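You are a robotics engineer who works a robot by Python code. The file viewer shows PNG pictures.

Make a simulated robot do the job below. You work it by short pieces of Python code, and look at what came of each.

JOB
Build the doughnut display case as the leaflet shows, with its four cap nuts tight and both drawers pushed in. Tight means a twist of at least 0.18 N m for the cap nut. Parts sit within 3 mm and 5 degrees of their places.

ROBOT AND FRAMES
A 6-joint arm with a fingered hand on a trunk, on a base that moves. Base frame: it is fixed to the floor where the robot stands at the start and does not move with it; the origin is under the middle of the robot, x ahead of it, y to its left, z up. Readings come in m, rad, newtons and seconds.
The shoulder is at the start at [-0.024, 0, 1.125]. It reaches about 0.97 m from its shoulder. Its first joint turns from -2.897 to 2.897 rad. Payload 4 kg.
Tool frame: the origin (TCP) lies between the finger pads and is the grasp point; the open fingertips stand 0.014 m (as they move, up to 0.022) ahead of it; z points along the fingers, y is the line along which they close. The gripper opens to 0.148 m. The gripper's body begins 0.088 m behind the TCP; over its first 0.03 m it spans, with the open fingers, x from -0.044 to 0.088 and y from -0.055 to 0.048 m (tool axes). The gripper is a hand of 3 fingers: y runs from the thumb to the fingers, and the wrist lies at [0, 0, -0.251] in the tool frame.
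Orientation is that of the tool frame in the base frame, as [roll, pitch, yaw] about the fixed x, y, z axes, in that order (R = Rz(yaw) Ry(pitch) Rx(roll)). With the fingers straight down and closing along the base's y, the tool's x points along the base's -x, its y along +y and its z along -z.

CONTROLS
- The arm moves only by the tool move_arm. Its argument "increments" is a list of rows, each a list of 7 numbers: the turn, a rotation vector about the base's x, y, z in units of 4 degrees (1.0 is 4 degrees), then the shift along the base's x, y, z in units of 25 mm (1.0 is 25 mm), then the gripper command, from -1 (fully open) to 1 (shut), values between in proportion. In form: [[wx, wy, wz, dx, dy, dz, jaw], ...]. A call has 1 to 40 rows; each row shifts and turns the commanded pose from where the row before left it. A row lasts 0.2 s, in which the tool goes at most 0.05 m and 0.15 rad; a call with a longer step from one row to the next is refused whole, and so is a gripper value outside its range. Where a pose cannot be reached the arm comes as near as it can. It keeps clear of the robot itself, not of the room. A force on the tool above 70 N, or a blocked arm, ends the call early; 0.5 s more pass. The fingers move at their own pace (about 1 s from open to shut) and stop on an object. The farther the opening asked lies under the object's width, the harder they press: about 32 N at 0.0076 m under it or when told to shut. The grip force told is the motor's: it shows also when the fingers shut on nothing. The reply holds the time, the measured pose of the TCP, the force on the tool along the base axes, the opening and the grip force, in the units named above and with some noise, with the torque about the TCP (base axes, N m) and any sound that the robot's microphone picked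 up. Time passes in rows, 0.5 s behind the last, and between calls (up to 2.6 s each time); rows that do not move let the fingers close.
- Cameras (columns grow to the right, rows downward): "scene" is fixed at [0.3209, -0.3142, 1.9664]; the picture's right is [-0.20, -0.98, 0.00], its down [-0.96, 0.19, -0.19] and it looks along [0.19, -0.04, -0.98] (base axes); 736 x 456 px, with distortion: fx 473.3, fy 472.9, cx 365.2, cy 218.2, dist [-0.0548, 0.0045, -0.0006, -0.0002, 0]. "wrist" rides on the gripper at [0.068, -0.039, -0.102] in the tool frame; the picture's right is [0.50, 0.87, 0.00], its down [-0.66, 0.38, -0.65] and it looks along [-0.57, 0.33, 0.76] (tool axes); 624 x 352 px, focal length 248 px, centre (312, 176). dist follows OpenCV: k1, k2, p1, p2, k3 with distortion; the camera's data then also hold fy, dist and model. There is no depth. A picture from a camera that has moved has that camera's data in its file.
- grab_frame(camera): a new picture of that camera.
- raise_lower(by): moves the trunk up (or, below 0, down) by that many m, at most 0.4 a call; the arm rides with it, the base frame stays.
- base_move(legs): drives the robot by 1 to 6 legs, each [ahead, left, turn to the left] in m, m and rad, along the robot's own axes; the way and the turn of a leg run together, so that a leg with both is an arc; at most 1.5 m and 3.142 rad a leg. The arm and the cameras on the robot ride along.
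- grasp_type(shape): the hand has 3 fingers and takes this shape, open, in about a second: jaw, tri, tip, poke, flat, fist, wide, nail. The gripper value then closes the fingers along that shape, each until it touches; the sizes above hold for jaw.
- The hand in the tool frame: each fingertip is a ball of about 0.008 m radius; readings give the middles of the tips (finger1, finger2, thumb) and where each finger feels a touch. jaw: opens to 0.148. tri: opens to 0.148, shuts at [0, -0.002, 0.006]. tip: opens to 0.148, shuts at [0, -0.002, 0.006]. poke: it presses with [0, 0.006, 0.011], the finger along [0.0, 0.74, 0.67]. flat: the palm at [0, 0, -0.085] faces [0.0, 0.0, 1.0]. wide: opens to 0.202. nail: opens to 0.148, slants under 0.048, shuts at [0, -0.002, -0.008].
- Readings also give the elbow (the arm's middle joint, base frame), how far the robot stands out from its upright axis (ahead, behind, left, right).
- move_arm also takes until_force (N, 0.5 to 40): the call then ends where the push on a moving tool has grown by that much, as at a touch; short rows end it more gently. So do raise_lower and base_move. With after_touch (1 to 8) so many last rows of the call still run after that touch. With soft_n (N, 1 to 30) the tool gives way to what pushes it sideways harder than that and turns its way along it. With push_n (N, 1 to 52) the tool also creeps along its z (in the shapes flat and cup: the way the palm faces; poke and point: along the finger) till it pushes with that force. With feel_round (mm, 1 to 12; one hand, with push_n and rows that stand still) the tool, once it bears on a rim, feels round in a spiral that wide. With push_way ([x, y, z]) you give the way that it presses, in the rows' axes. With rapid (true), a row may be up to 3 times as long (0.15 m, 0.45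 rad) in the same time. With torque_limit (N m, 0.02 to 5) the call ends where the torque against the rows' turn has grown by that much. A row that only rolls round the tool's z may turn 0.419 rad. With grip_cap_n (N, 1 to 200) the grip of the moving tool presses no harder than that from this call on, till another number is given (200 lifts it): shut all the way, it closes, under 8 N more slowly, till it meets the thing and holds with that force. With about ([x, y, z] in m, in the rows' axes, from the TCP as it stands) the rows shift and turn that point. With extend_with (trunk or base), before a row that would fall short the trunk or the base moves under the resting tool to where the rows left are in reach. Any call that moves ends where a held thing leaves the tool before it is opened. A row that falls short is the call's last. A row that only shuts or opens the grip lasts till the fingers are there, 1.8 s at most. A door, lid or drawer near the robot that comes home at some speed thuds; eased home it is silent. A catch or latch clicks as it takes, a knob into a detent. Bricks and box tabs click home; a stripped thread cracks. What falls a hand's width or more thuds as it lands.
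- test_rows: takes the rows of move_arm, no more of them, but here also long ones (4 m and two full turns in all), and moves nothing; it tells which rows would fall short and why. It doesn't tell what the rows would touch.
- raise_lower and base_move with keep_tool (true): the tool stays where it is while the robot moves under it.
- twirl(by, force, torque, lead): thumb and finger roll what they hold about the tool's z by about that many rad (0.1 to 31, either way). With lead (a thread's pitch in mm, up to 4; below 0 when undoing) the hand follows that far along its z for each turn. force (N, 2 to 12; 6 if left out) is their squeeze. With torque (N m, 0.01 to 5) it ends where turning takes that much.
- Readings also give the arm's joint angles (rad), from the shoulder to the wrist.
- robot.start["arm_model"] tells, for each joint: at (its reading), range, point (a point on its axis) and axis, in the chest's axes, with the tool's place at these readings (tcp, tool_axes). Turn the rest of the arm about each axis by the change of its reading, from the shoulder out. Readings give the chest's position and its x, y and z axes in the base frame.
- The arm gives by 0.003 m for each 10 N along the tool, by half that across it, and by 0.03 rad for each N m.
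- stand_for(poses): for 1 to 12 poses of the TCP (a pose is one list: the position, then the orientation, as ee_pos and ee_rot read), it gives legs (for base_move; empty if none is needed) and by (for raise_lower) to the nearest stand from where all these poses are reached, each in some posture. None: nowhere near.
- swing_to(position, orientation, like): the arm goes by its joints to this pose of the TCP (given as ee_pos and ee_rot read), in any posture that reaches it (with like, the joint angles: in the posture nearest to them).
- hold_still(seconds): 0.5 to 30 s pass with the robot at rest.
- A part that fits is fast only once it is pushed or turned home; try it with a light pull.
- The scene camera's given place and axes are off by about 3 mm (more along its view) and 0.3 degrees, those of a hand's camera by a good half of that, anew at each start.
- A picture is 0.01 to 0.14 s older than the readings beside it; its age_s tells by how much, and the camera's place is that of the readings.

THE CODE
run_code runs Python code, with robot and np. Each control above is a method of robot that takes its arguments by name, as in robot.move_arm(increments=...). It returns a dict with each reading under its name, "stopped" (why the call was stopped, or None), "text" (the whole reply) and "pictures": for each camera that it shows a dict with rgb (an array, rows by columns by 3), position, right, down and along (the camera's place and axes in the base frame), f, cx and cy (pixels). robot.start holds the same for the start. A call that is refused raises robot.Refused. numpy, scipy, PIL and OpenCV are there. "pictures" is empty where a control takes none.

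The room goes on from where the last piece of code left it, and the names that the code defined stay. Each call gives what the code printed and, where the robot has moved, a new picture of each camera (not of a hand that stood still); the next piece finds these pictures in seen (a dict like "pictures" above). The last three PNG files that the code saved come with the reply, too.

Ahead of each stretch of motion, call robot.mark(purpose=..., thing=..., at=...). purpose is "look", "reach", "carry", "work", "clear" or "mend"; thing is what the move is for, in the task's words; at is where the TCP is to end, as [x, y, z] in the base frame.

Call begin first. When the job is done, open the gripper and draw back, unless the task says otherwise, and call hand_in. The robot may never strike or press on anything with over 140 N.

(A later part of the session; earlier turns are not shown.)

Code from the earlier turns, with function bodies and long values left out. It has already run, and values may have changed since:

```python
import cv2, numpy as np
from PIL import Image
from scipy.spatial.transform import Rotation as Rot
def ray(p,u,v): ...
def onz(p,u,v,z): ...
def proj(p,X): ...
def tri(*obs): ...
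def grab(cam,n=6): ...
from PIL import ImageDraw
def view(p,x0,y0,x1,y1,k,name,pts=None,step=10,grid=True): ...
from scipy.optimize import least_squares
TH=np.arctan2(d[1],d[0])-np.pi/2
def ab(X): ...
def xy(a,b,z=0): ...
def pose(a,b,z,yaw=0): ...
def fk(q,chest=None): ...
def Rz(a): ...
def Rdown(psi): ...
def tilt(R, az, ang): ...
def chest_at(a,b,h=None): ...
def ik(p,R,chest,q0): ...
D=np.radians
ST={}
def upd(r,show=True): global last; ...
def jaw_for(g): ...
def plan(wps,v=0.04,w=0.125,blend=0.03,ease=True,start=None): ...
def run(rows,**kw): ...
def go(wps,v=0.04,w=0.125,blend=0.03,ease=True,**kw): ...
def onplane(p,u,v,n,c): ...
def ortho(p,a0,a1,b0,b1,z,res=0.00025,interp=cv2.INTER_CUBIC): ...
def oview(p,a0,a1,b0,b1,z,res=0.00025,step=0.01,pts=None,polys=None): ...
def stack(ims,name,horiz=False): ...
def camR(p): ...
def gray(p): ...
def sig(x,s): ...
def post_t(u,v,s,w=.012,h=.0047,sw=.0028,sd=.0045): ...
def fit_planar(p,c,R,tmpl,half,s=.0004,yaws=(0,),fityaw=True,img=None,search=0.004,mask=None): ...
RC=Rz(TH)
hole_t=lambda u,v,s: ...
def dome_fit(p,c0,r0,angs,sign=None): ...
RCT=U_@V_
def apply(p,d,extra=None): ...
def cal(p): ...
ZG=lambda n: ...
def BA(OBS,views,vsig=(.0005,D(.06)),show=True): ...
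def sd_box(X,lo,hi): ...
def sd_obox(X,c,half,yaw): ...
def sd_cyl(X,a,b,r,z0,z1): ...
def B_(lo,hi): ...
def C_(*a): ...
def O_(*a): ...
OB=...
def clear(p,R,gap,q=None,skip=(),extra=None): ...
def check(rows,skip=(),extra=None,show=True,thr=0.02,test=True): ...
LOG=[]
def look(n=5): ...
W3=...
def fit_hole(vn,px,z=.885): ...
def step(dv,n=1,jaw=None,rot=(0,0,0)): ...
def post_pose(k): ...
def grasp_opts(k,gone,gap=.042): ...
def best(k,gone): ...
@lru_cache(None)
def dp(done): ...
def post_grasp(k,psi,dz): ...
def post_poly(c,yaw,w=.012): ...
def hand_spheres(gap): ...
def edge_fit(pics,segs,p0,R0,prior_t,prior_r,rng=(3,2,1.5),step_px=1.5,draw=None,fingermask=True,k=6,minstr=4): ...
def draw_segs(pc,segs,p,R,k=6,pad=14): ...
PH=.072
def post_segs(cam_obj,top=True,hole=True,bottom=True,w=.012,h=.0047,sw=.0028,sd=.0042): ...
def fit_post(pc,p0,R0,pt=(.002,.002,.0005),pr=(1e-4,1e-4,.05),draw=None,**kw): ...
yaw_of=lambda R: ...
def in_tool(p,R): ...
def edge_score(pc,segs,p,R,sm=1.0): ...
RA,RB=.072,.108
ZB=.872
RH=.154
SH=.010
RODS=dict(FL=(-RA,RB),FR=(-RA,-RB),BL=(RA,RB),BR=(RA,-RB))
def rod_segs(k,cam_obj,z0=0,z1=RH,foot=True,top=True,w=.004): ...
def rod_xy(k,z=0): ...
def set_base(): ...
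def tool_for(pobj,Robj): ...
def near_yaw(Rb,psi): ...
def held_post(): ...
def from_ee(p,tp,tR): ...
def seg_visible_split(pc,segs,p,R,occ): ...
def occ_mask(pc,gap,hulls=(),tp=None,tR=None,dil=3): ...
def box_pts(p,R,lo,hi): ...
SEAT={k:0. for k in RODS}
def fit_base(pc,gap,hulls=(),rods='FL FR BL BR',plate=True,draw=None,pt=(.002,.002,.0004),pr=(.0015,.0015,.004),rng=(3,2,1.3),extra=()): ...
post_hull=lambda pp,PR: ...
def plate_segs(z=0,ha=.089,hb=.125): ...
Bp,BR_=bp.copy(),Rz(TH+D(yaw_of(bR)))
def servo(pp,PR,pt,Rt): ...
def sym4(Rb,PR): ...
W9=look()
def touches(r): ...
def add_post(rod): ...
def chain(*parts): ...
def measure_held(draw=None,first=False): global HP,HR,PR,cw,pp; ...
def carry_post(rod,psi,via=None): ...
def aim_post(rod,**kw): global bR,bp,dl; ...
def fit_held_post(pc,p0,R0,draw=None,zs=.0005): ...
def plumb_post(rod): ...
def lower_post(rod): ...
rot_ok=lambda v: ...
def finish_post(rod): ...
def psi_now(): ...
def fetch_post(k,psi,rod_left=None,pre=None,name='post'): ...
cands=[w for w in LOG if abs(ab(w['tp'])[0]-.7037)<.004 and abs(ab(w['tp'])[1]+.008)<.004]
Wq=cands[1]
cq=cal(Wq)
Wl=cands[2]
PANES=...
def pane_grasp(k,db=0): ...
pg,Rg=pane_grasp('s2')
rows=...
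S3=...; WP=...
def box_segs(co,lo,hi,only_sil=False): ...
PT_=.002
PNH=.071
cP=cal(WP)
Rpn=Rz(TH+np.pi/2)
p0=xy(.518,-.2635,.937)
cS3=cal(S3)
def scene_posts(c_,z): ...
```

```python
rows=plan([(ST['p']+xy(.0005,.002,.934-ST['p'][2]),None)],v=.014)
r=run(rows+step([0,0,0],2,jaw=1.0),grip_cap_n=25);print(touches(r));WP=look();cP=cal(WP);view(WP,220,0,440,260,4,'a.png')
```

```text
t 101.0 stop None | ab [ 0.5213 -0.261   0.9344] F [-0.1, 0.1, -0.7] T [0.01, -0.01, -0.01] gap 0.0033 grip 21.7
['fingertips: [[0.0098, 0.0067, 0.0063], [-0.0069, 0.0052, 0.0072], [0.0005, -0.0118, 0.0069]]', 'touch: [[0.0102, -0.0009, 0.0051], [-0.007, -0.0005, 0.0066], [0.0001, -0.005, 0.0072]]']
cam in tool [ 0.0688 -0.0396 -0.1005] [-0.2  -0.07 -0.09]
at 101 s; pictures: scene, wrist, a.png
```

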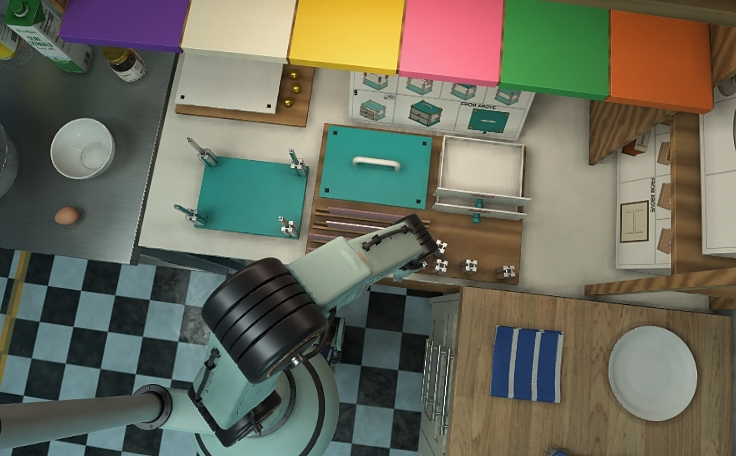

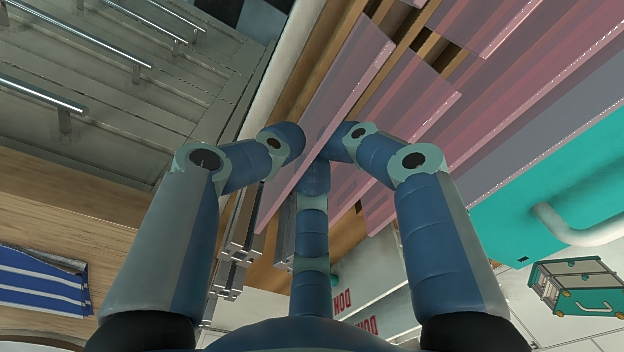

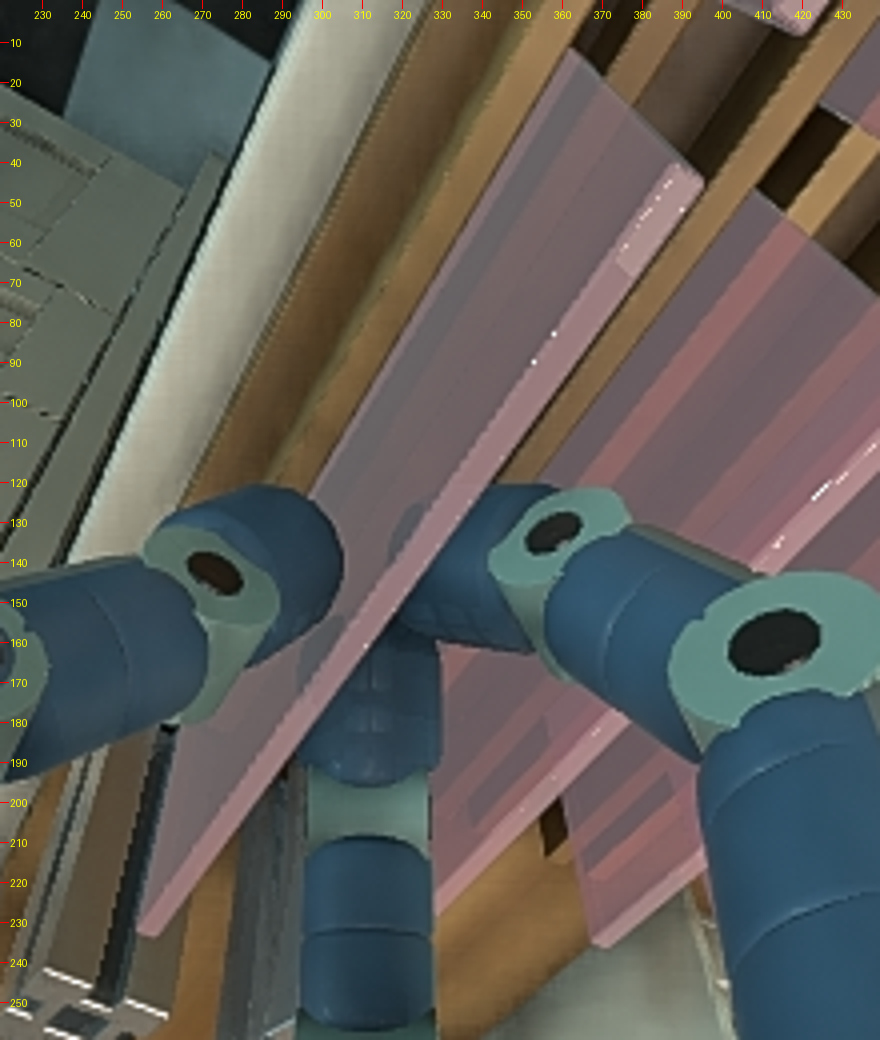

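```python
def orth_obj(pc,p,R,half=.016,res=.00004):
    t=np.arange(-half,half,res);U,V=np.meshgrid(t,t);uv=proj(pc,p+U.reshape(-1,1)*R[:,0]+V.reshape(-1,1)*R[:,1]).reshape(len(t),len(t),2).astype(np.float32)
    im=Image.fromarray(cv2.remap(pc['rgb'],uv[...,0],uv[...,1],cv2.INTER_CUBIC));d=ImageDraw.Draw(im)
    for m in range(-15,16):
        X=(m*.001+half)/res;d.line([X,0,X,10 if m%5 else 25],fill=(255,0,0));d.line([0,X,10 if m%5 else 25,X],fill=(255,0,0))
        for n in range(-15,16): Y=(n*.001+half)/res;d.point([X,Y],fill=(255,0,0))
    return im
tR=camR(cq)@RCT.T;tp=cq['position']-tR@np.array([.0688,-.039,-.1015])
p1,R1=fit_held_post(cq,tp+tR@np.array([0,.0027,-.0034]),tR@np.diag([1.,-1,-1]),zs=.0015)
orth_obj(cq,p1,R1).save('a.png')
def tool_of(c_): tR=camR(c_)@RCT.T;return c_['position']-tR@np.array([.0688,-.039,-.1015]),tR
def fit_pane(pc,p0,R0,h,pt=(.002,.002,.001),pr=(.03,.03,.03),search=False,draw=None,extra_occ=()):
    occ=occ_mask(pc,.004,extra_occ,dil=1)
    def sgs(p,R): return seg_visible_split(pc,box_segs(R.T@(pc['position']-p),(-h,-PT_,-PNH),(h,PT_,0)),p,R,occ)
    if search:
        sg=sgs(p0,R0);top=[s_ for s_ in sg if s_[0][2]==0 and s_[1][2]==0];ends=[s_ for s_ in sg if s_[0][0]==s_[1][0]]
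        b_=max(((edge_score(pc,top,p0+R0[:,1]*y,R0@Rz(w)),y,w) for y in np.arange(-.003,.0031,.00075) for w in D(np.arange(-5,5.1,1))));p0=p0+R0[:,1]*b_[1];R0=R0@Rz(b_[2])
        b_=max(((edge_score(pc,sg,p0+R0[:,0]*x,R0@Rot.from_rotvec([t,0,0]).as_matrix()),x,t) for x in np.arange(-.005,.0051,.001) for t in D(np.arange(-8,8.1,.75))));p0=p0+R0[:,0]*b_[1];R0=R0@Rot.from_rotvec([b_[2],0,0]).as_matrix()
    return edge_fit([pc],sgs(p0,R0),p0,R0,pt,pr,rng=(2,1.5,1.2),draw=draw,fingermask=False,k=4)
tp,tR=tool_of(cP);HL=.0632
HP=np.array([0,-.003,-.003]);HR=np.diag([1.,-1,-1])
pp,PR=fit_pane(cP,tp+tR@HP,tR@HR,HL,search=True,draw='b.png');HP,HR=tR.T@(pp-tp),tR.T@PR
print(HP*1e3,np.degrees(Rot.from_matrix(HR@np.diag([1.,-1,-1])).as_rotvec()),edge_fit.info)
```

```text
[ 1.4163 -3.0016 -2.4783] [ 5.1482  0.8689 -0.3497] (289, 0.11453529313549855)
at 101 s; pictures: a.png, b.png
```

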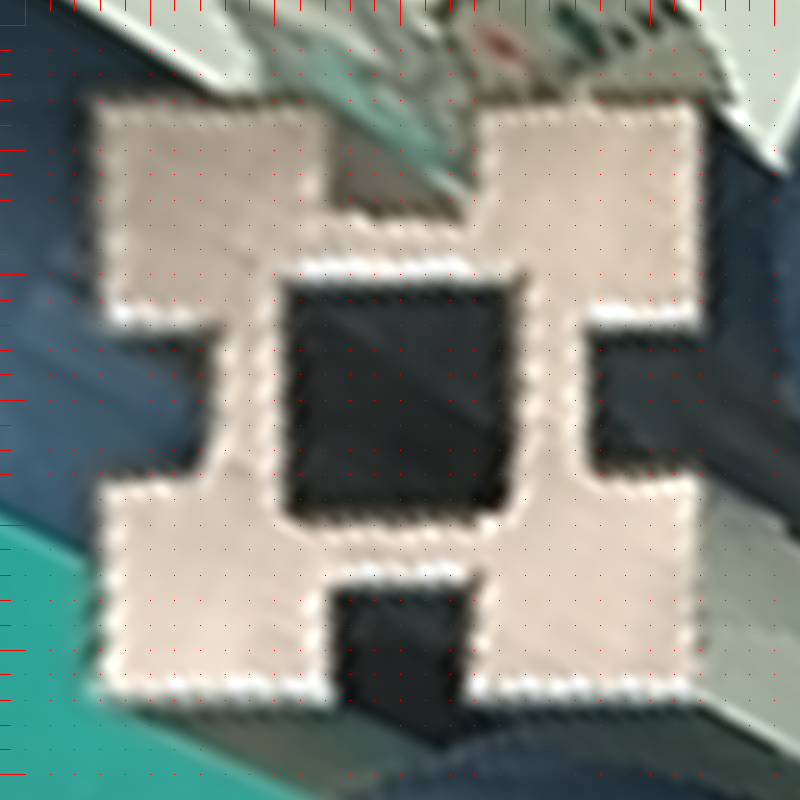

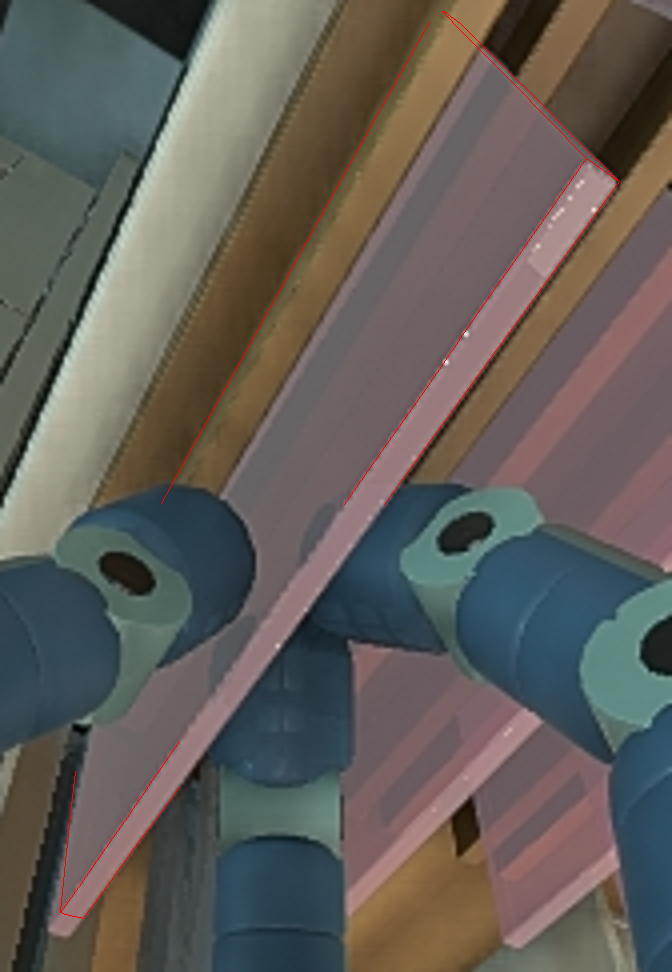

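```python
HP=np.array([0,-.003,-.003]);HR=np.diag([1.,-1,-1]);HL=.0635
def held_pane(h): return np.array([[*(HP+HR@[x,0,-z]),.003] for x in np.linspace(-h+.003,h-.003,13) for z in np.linspace(.003,PNH-.003,5)])
SLOT={'R':(np.array([0,-RB]),0.),'L':(np.array([0,RB]),0.),'B':(np.array([RA,0]),np.pi/2)}
def pane_target(side,zb,psi,off=(0,0),bp_=None,bR_=None):
    bp_=Bp if bp_ is None else bp_;bR_=BR_ if bR_ is None else bR_
    c,y=SLOT[side];R=min((bR_@Rz(y+m*np.pi) for m in(0,1)),key=lambda R:Rot.from_matrix((R@HR.T)@Rdown(D(psi)).T).magnitude())
    return bp_+bR_@np.array([c[0]+off[0],c[1]+off[1],zb+PNH]),R
OB.pop('panes2')
ph,Rh=tool_for(*pane_target('R',PH+.012,0,(0,-.022)));p0=ST['p']
rows=plan([(p0+[0,0,.095],None),(xy(.625,-.11,1.03),Rdown(D(-5))),(ph,Rh)],v=.035,blend=.03)
if check(rows,extra=held_pane(HL)):
    robot.mark(purpose='carry',thing='short pane',at=list(tool_for(*pane_target('R',0,0))[0]));r=run(rows);print(touches(r));WP=look();cP=cal(WP);view(WP,220,0,440,280,4,'a.png')
```

```text
rows 19 ik 0.0 q [ 0.09  0.11  0.    2.08  0.02  0.83 -1.67] step 0.1 | every row is in reach | near: {'counter': (15, 'held', 0), 'rodFR': (16, 'held', 18), 'rodBR': (16, 'held', 18), 'postA': (17, 'held', 0), 'panes4': (12, 'f1', 0), 'panes1': (10, 'held', 2), 'setFR': (15, 'held', 18), 'setBR': (15, 'held', 18)}
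t 105.2 stop None | ab [ 0.6342 -0.0281  1.0236] F [0.5, -0.3, -0.1] T [0.02, 0.0, -0.01] gap 0.0041 grip 25.3
['fingertips: [[0.0051, 0.0051, 0.0037], [-0.0049, 0.0053, 0.0051], [-0.0002, -0.0086, 0.0049]]', 'touch: [-, -, [-0.0008, -0.0047, 0.0049]]']
cam in tool [ 0.0677 -0.0374 -0.1024] [-0.02 -0.09  0.02]
at 105 s; pictures: scene, wrist, a.png
```

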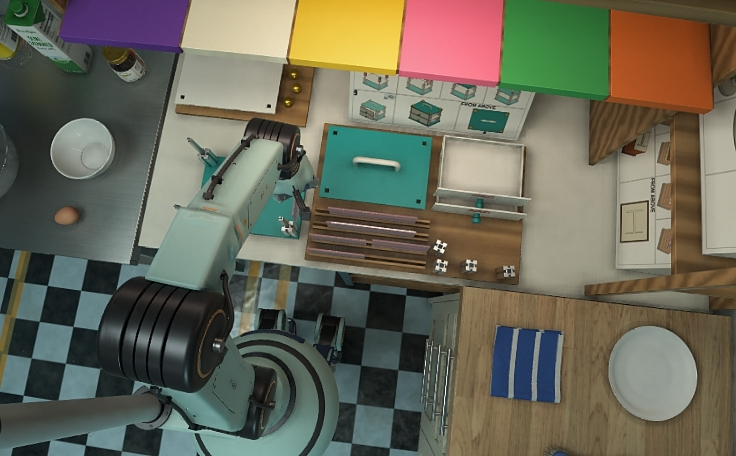

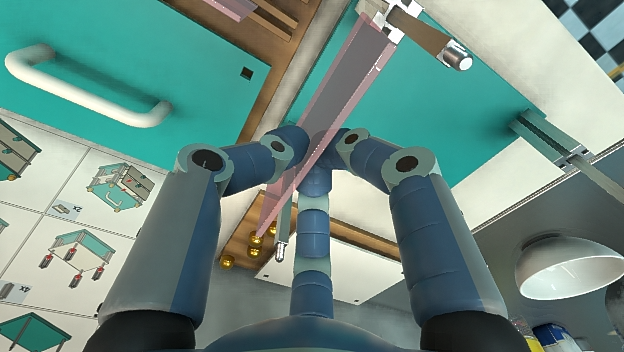

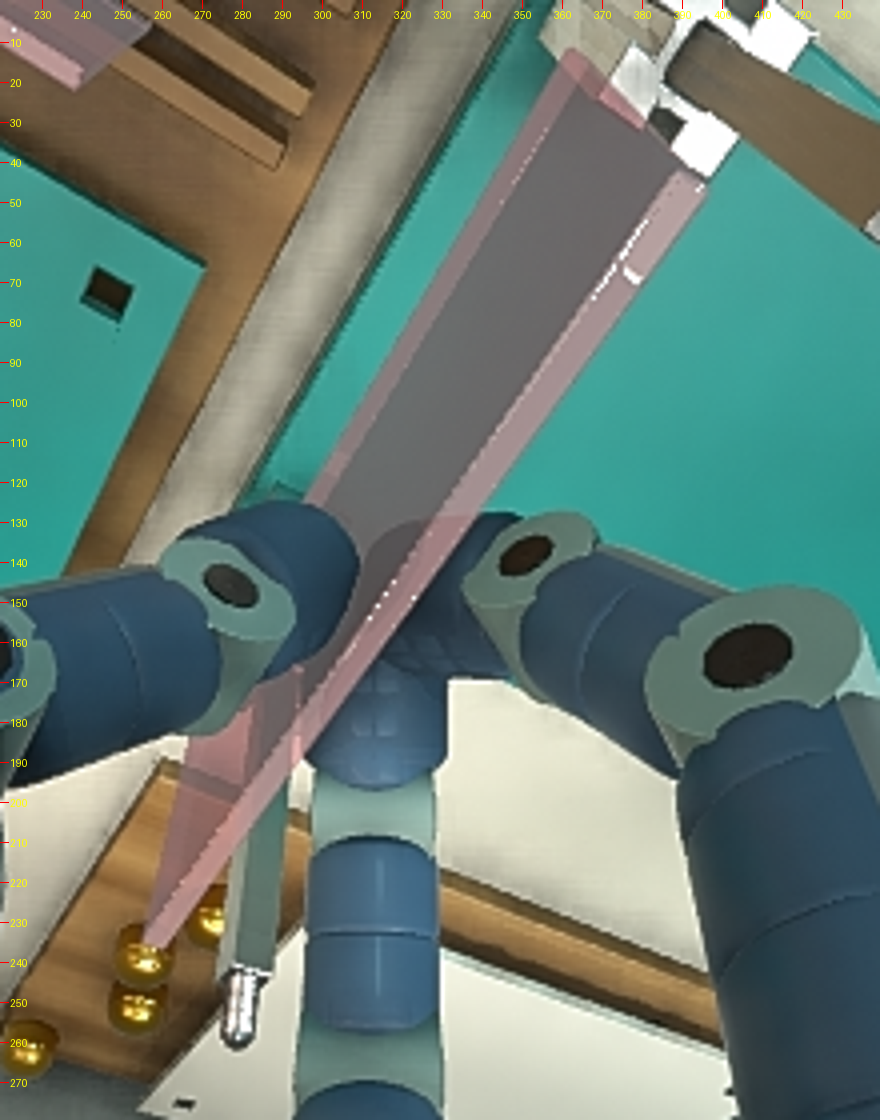

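```python
def pnp(pc,pts,p0,R0,pt=.004,pr=.08):
    f=lambda x:np.r_[np.concatenate([(proj(pc,p0+x[:3]+Rot.from_rotvec(x[3:]).as_matrix()@R0@np.array(X))-np.array(u))/.5 for X,u in pts]),x[:3]/pt,x[3:]/pr]
    r_=least_squares(f,np.zeros(6));print('pnp res',(r_.fun[:-6]*.5).round(1));return p0+r_.x[:3],Rot.from_rotvec(r_.x[3:]).as_matrix()@R0
tp,tR=tool_of(cP)
def show_h(): print('in hand',(HP*1e3).round(2),np.degrees(Rot.from_matrix(HR@np.diag([1.,-1,-1])).as_rotvec()).round(2),edge_fit.info)
for HL in(.0635,.064):
    pp,PR=pnp(cP,[((HL,PT_,0),(389.5,42)),((HL,-PT_,0),(396.5,46.3)),((-HL,PT_,0),(254.5,234)),((-HL,-PT_,0),(259.5,236.5)),((HL,PT_,-PNH),(361,10.5))],tp+tR@np.array([0,-.003,-.003]),tR@np.diag([1.,-1,-1]))
    pp,PR=fit_pane(cP,pp,PR,HL,draw='a.png',pt=.002);HP,HR=tR.T@(pp-tp),tR.T@PR;show_h()
    print(ab(pp),'bottom ends',ab(pp+PR@[HL,0,-PNH]),ab(pp+PR@[-HL,0,-PNH]))
pane_hull=lambda pp,PR,h:box_pts(pp,PR,(-h,-PT_,-PNH),(h,PT_,0))
bp,bR=fit_base(cP,.004,[pane_hull(pp,PR,HL)],draw='b.png',rng=(4,3,2,1.3));print(ab(bp),yaw_of(bR),bR[:,2]@RC,edge_fit.info)
```

```text
pnp res [-0.9 -1.   1.   1.1 -0.4  0.2  0.5 -0.4 -0.1  0.1]
in hand [ 1.45 -3.21 -6.73] [-1.15  0.01 -0.4 ] (299, 0.16435183106540457)
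[ 0.6337 -0.0294  1.0308] bottom ends [ 0.5704 -0.0294  0.9596] [ 0.6974 -0.0267  0.9601]
pnp res [-0.9 -1.   1.   1.  -0.4  0.2  0.5 -0.4 -0.1  0.1]
in hand [ 0.92 -2.91 -5.84] [-1.07  0.   -0.43] (312, 0.21524532496567883)
[ 0.6342 -0.0291  1.0299] bottom ends [ 0.5705 -0.0292  0.9587] [ 0.6984 -0.0264  0.9592]
[0.6337 0.1003 0.8722] 0.3247352835183757 [ 0.001  -0.0034  1.    ] (273, 0.139133559588531)
at 105 s; pictures: a.png, b.png
```

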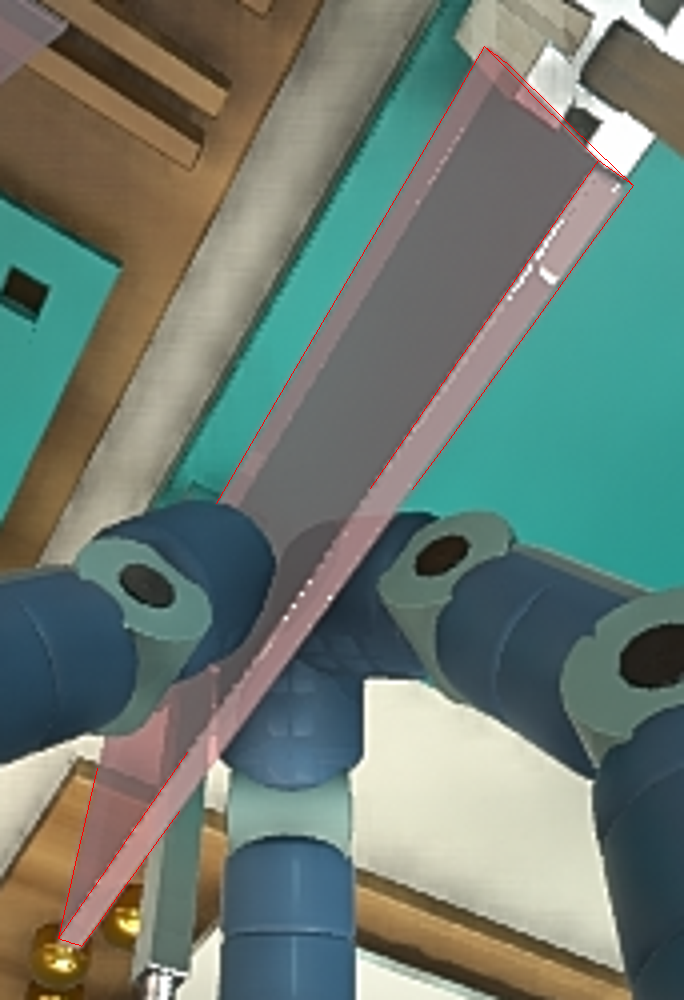

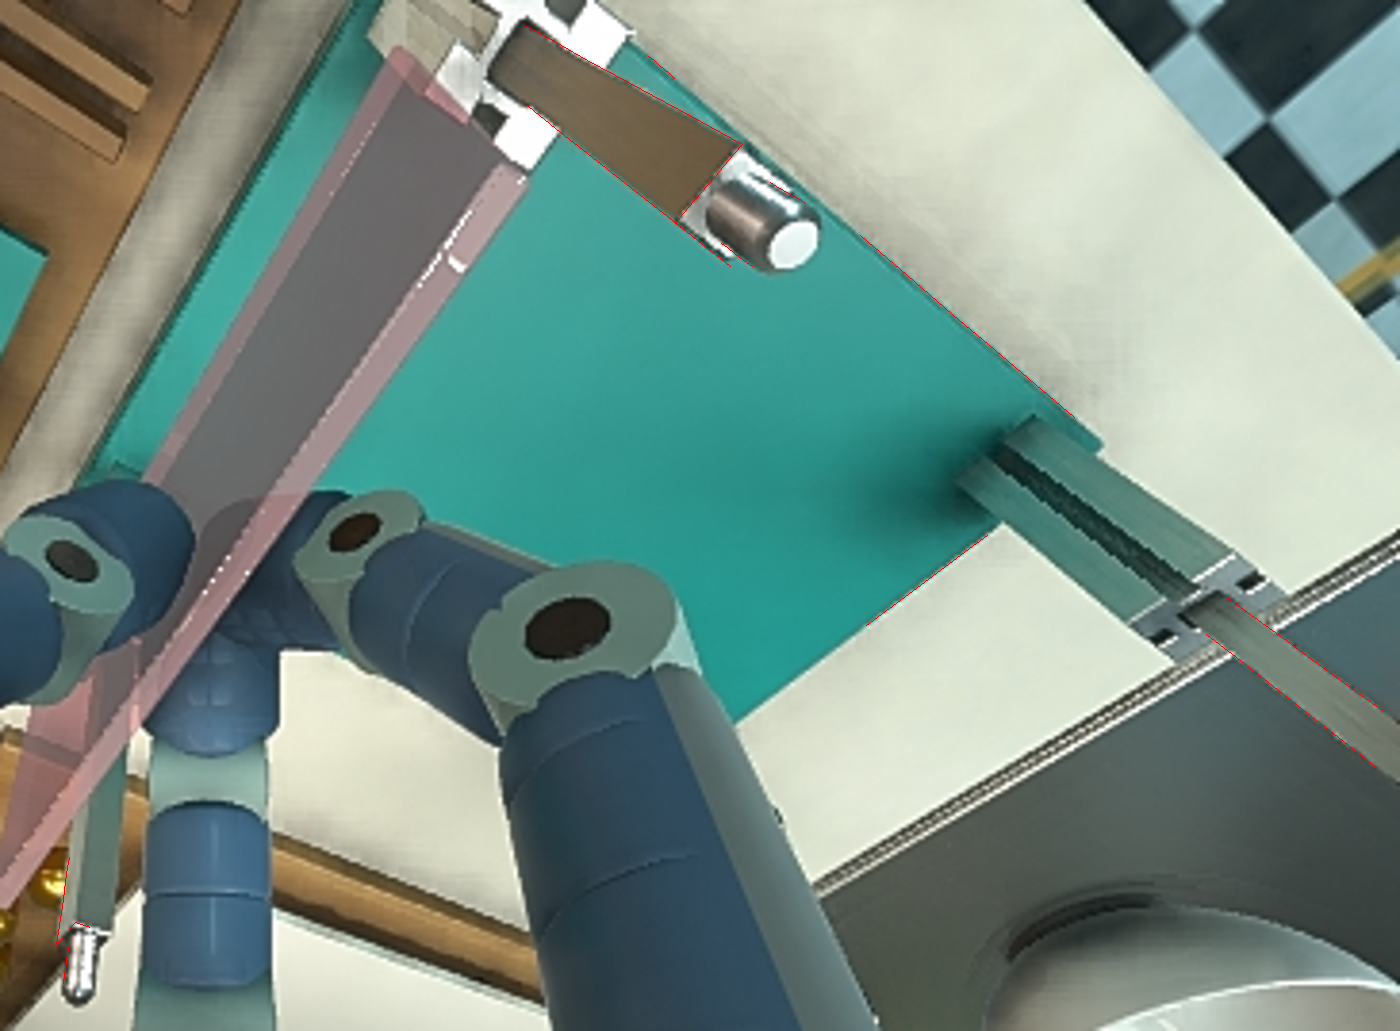

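```python
HLS,HLL=.06375,.09975
_ps=post_segs
def post_segs(co,**kw): return _ps(co,**{**dict(h=.00475,sw=.003,sd=.0045),**kw})
def fit_seated(pc,k,bp,bR,gap,hulls=(),z=None,draw=None):
    z=SEAT[k] if z is None else z
    P=bp+bR@np.array([*RODS[k],z]);co=bR.T@(pc['position']-P)
    occ=occ_mask(pc,gap,list(hulls)+[box_pts(bp+bR@np.array([*RODS[k],0]),bR,(-.004,-.004,z),(.004,.004,RH+SH))],dil=1)
    sg=seg_visible_split(pc,post_segs(co,bottom=False),P,bR,occ)
    if len(sg)<4: return None
    p1,R1=edge_fit([pc],sg,P,bR,(.0007,.0007,.0002),(.002,.002,.04),rng=(2,1.5,1.2),draw=draw,fingermask=False,k=8)
    print(k,'post off',((p1-P)@bR*1e3).round(2),'yaw',round(np.degrees(Rot.from_matrix(bR.T@R1).as_rotvec()[2]),1),edge_fit.info);return (p1-P)@bR
for k in('FR','FL'): fit_seated(cP,k,bp,bR,.004,[pane_hull(pp,PR,HLS)],draw=k+'.png')
def aim_pane(side,h,psi,search=False,draw=True,newpic=True):
    global HP,HR,pp,PR,cw,bp,bR,dl,pT,RT
    if newpic: cw=cal(look())
    tp,tR=tool_of(cw)
    pp,PR=fit_pane(cw,tp+tR@HP,tR@HR,h,search=search,draw='a.png' if draw else None,pt=.0015);HP,HR=tR.T@(pp-tp),tR.T@PR;show_h()
    bp,bR=fit_base(cw,.004,[pane_hull(pp,PR,h)]+HULLS(),draw='b.png' if draw else None,rng=(4,3,2,1.3),plate=LEVEL[0]==0,extra=())
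    zb=LEVEL[0]+PH;pT,RT=pane_target(side,zb,psi,(0,0),bp,bR)
    e=[((pT+RT@[sx*h,0,-PNH])-(pp+PR@[sx*h,0,-PNH]))@RC*1e3 for sx in(1,-1)];dl=(pT-RT[:,2]*PNH)-(pp-PR[:,2]*PNH)
    print('base',ab(bp),round(yaw_of(bR),2),(bR[:,2]@RC)[:2],edge_fit.info,'\n to go near end',e[0].round(2),'far end',e[1].round(2),'turn',np.degrees(Rot.from_matrix(RT@PR.T).as_rotvec()@RC).round(2))
LEVEL=[0.];PLACED=[]
def HULLS(): return list(PLACED)
def over_slots(up=.004,gain=1.):
    Rt=min((BR_@Rz(m*np.pi/2) for m in range(4)),key=lambda R:Rot.from_matrix(R@RT.T).magnitude());Rt=Rz(np.arctan2(RT[1,0],RT[0,0]))
    bot=pp-PR[:,2]*PNH;dR=Rt@PR.T;d=dl*[gain,gain,1]+[0,0,up]
    return go([(bot+d+dR@(ST['p']-bot),dR@ST['R'])],v=.02)
cw=cP;aim_pane('R',HLS,0,newpic=False,draw=False);over_slots();aim_pane('R',HLS,0)
```

```text
FR post off [ 0.04 -0.49 -0.05] yaw 0.1 (28, 0.16861240852675358)
FL post off [ 0.33 -0.43 -0.17] yaw 0.6 (196, 0.24641684065487582)
in hand [ 1.21 -3.07 -6.3 ] [-1.11  0.02 -0.42] (305, 0.1853278465781632)
base [0.6337 0.1003 0.8722] 0.32 [ 0.001  -0.0034] (273, 0.139133559588531) 
 to go near end [  0.21  21.01 -15.39] far end [  0.24  18.95 -15.93] turn [-0.92  0.23 -0.92]
t 106.2 stop None | ab [ 0.6342 -0.0067  1.0107] F [-0.4, 0.0, -0.4] T [0.0, 0.02, -0.01] gap 0.0041 grip 24.7
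cam in tool [ 0.0685 -0.0393 -0.103 ] [-0.2   0.02 -0.06]
in hand [ 1.33 -2.77 -5.49] [-1.02 -0.34 -0.34] (296, 0.2431539553821657)
base [0.6331 0.0986 0.8736] 0.29 [-0.0011 -0.0024] (274, 0.1361325746712538) 
 to go near end [ 0.18 -0.82 -1.24] far end [ 0.18 -0.92 -1.48] turn [-0.08  0.1  -0.05]
at 106 s; pictures: scene, wrist, FL.png, a.png, b.png
```

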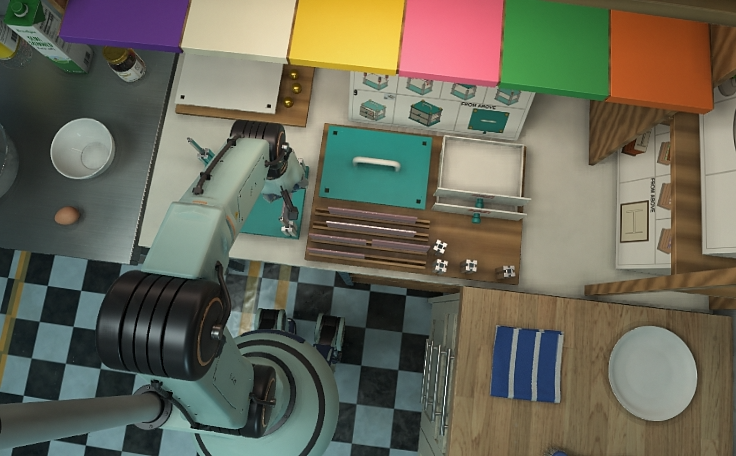

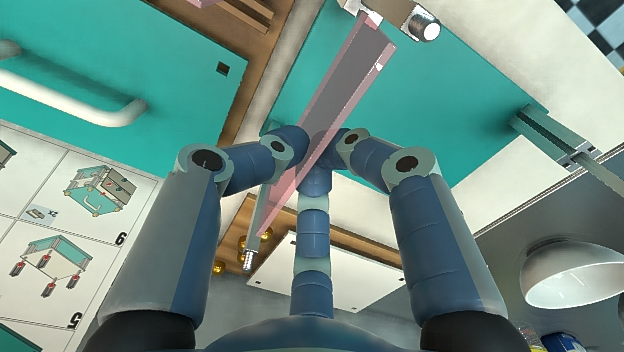

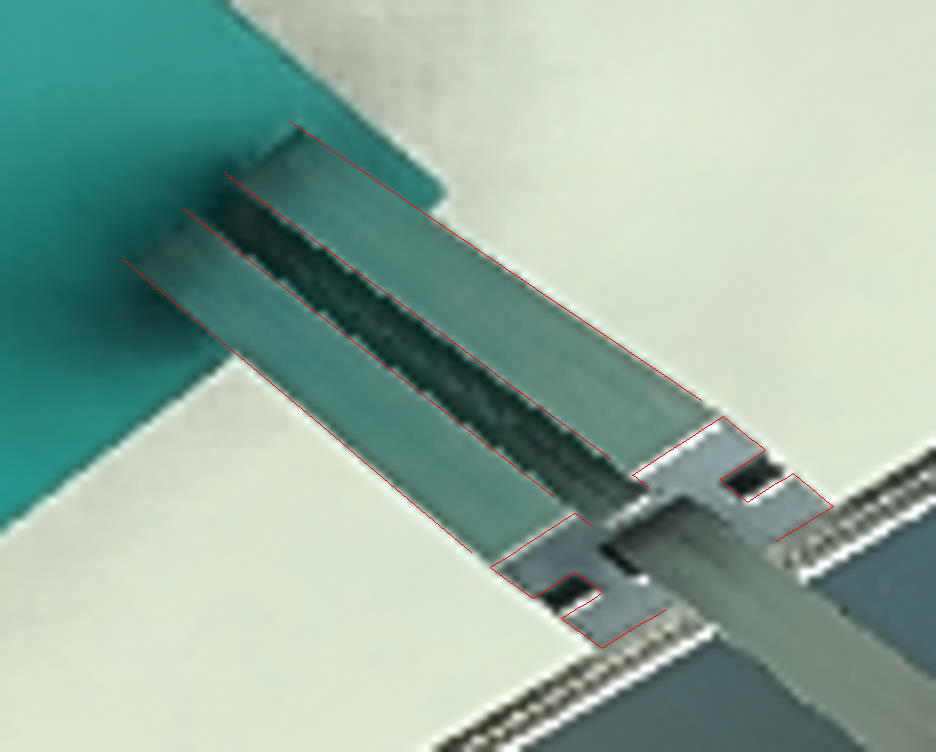

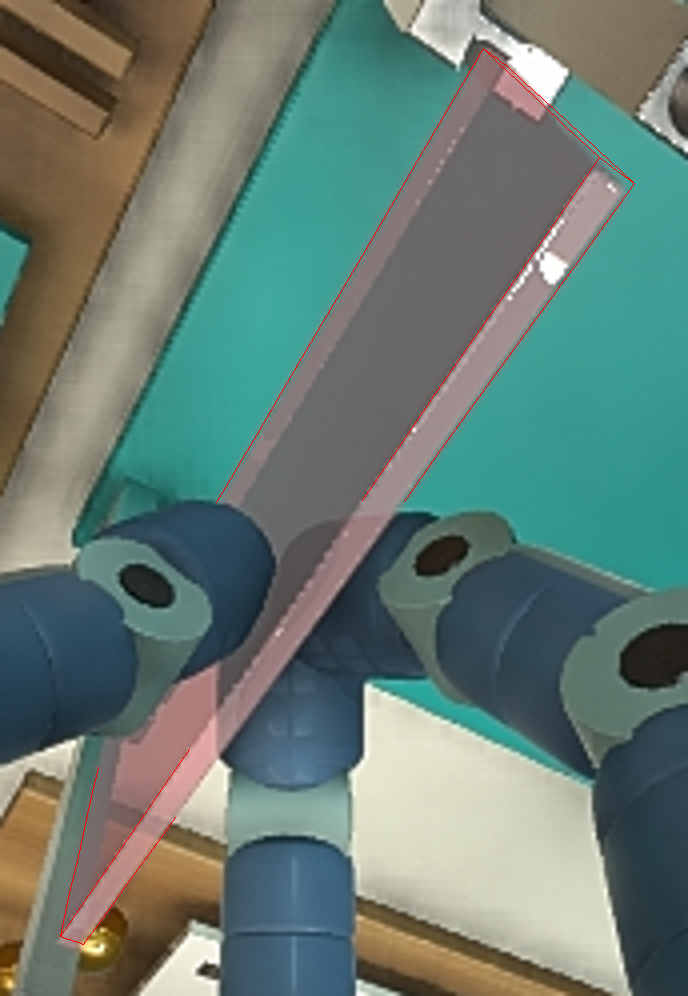

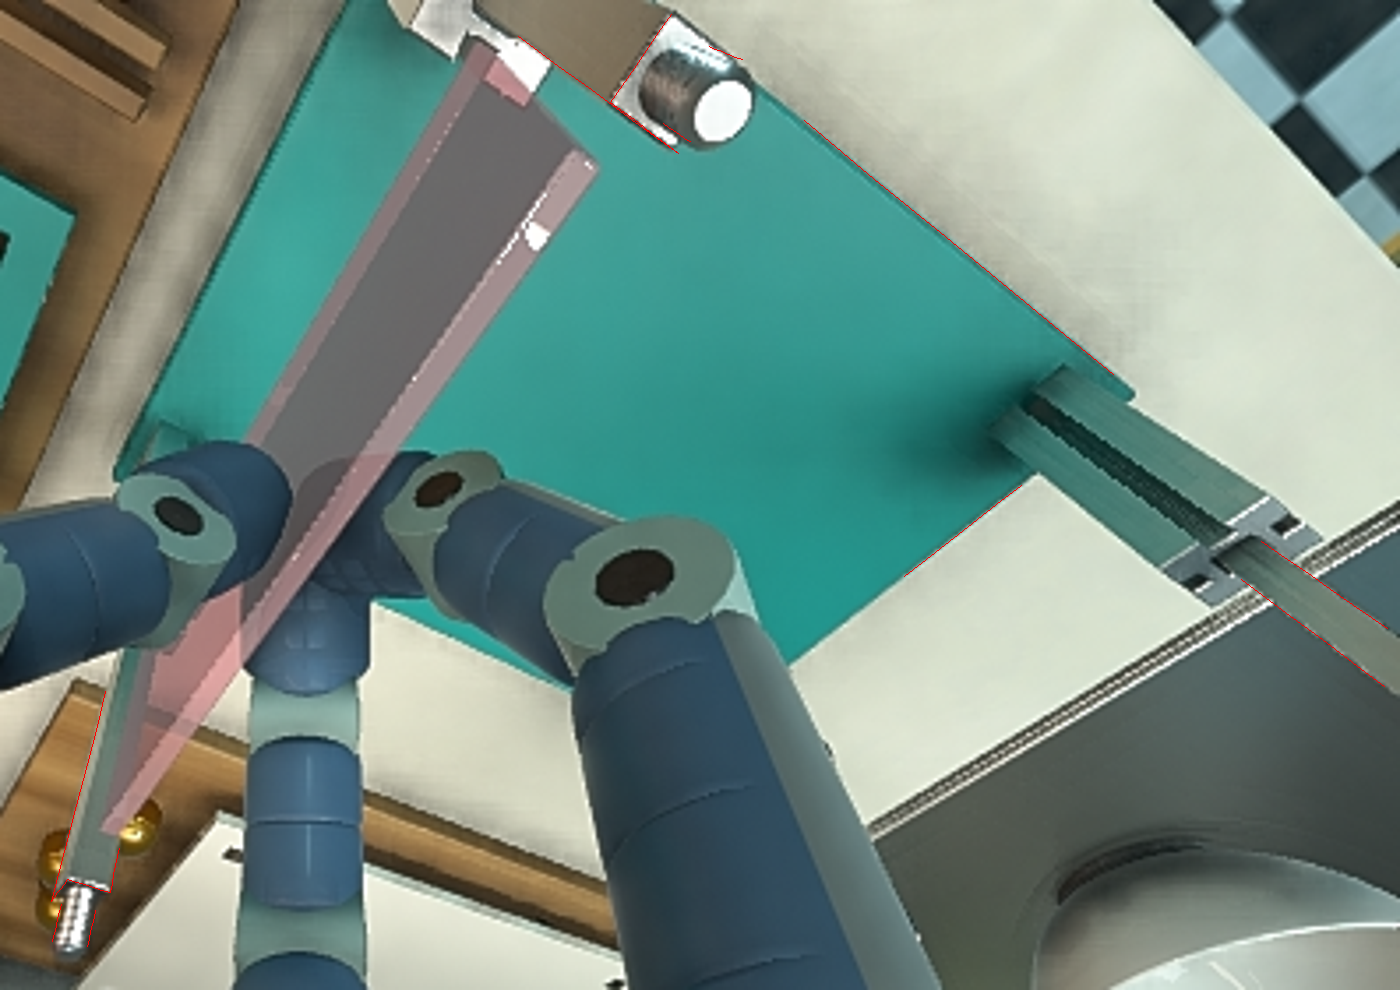

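```python
r=run(step(xy(.0001,-.001,0))+step([0,0,-.016],6),until_force=3);print(touches(r));aim_pane('R',HLS,0)
```

```text
t 108.1 stop None | ab [ 0.6352 -0.008   0.9953] F [-0.2, 0.9, -0.3] T [0.0, 0.01, 0.0] gap 0.0041 grip 25.6
['fingertips: [[0.0051, 0.0051, 0.0037], [-0.0049, 0.0053, 0.0051], [-0.0002, -0.0086, 0.0049]]', 'touch: [-, -, [0.0004, -0.0041, 0.0058]]']
cam in tool [ 0.0695 -0.0395 -0.1024] [-0.33 -0.01 -0.14]
in hand [ 1.56 -2.73 -5.28] [-1.21 -0.75 -0.19] (293, 0.2610556824240363)
base [0.6327 0.0981 0.8733] 0.34 [-0.0017 -0.0028] (290, 0.09724274199214165) 
 to go near end [-0.97 -0.33 15.14] far end [-0.95 -0.07 13.74] turn [-0.3   0.62  0.11]
at 108 s; pictures: scene, wrist, a.png, b.png
```

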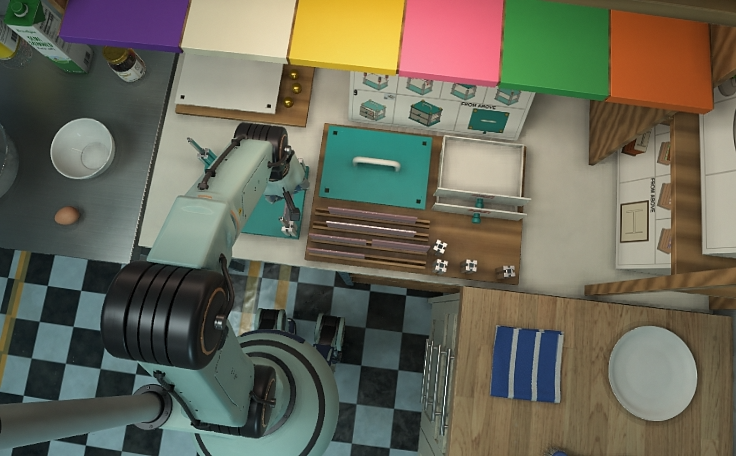

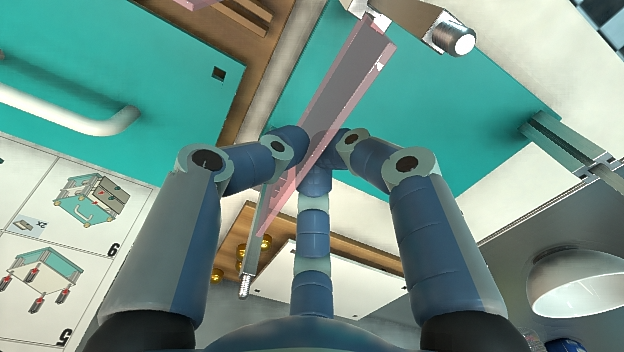

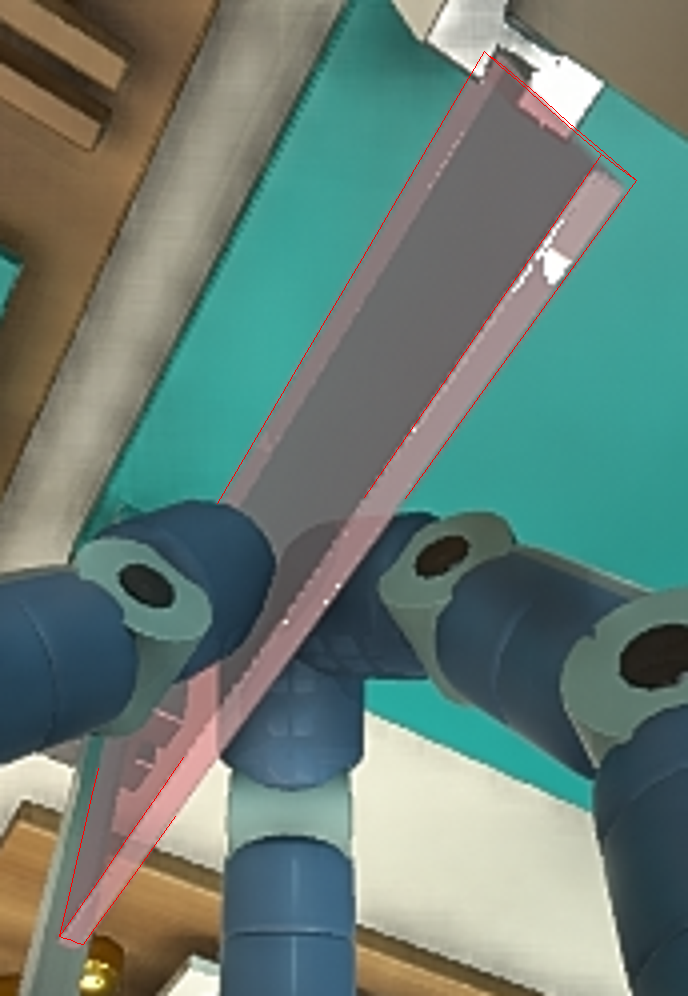

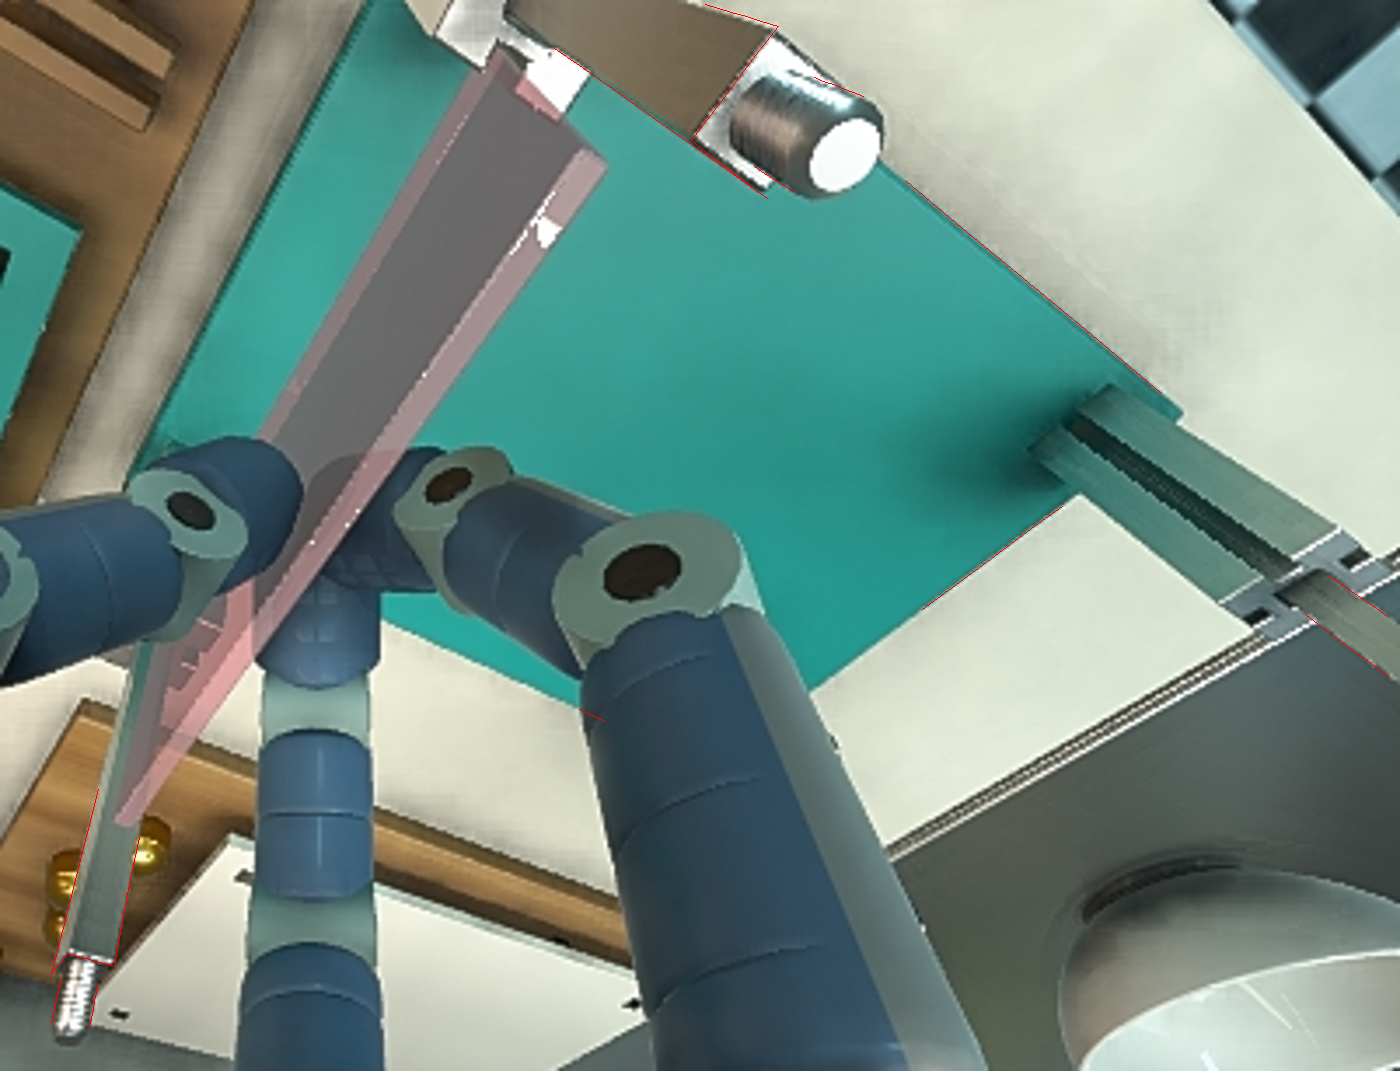

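```python
r=go([(ST['p']+xy(-.0005,0,-.050),None)],v=.014)
r=run(step([0,0,-.012],5),until_force=4);print(touches(r));W=look();view(W,220,0,560,330,3,'a.png',step=20)
```

```text
t 109.5 stop None | ab [ 0.6339 -0.0073  0.9448] F [0.6, -0.2, -0.5] T [0.0, 0.04, -0.03] gap 0.0041 grip 25.2
t 111.1 stop stopped in row 5: the force on the tool changed by as much as was asked; the commanded pose now lies on the row's line, as far along as the tool got | ab [ 0.6336 -0.0076  0.9362] F [-0.4, -0.7, -0.1] T [-0.04, -0.03, 0.02] gap 0.0044 grip 25.0
['fingertips: [[0.0051, 0.0051, 0.0037], [-0.0049, 0.0053, 0.0051], [-0.0002, -0.0086, 0.0049]]', 'touch: [-, -, [-0.0009, -0.0042, 0.005]]']
cam in tool [ 0.0684 -0.0384 -0.1015] [-0.27  0.03 -0.07]
at 111 s; pictures: scene, wrist, a.png
```

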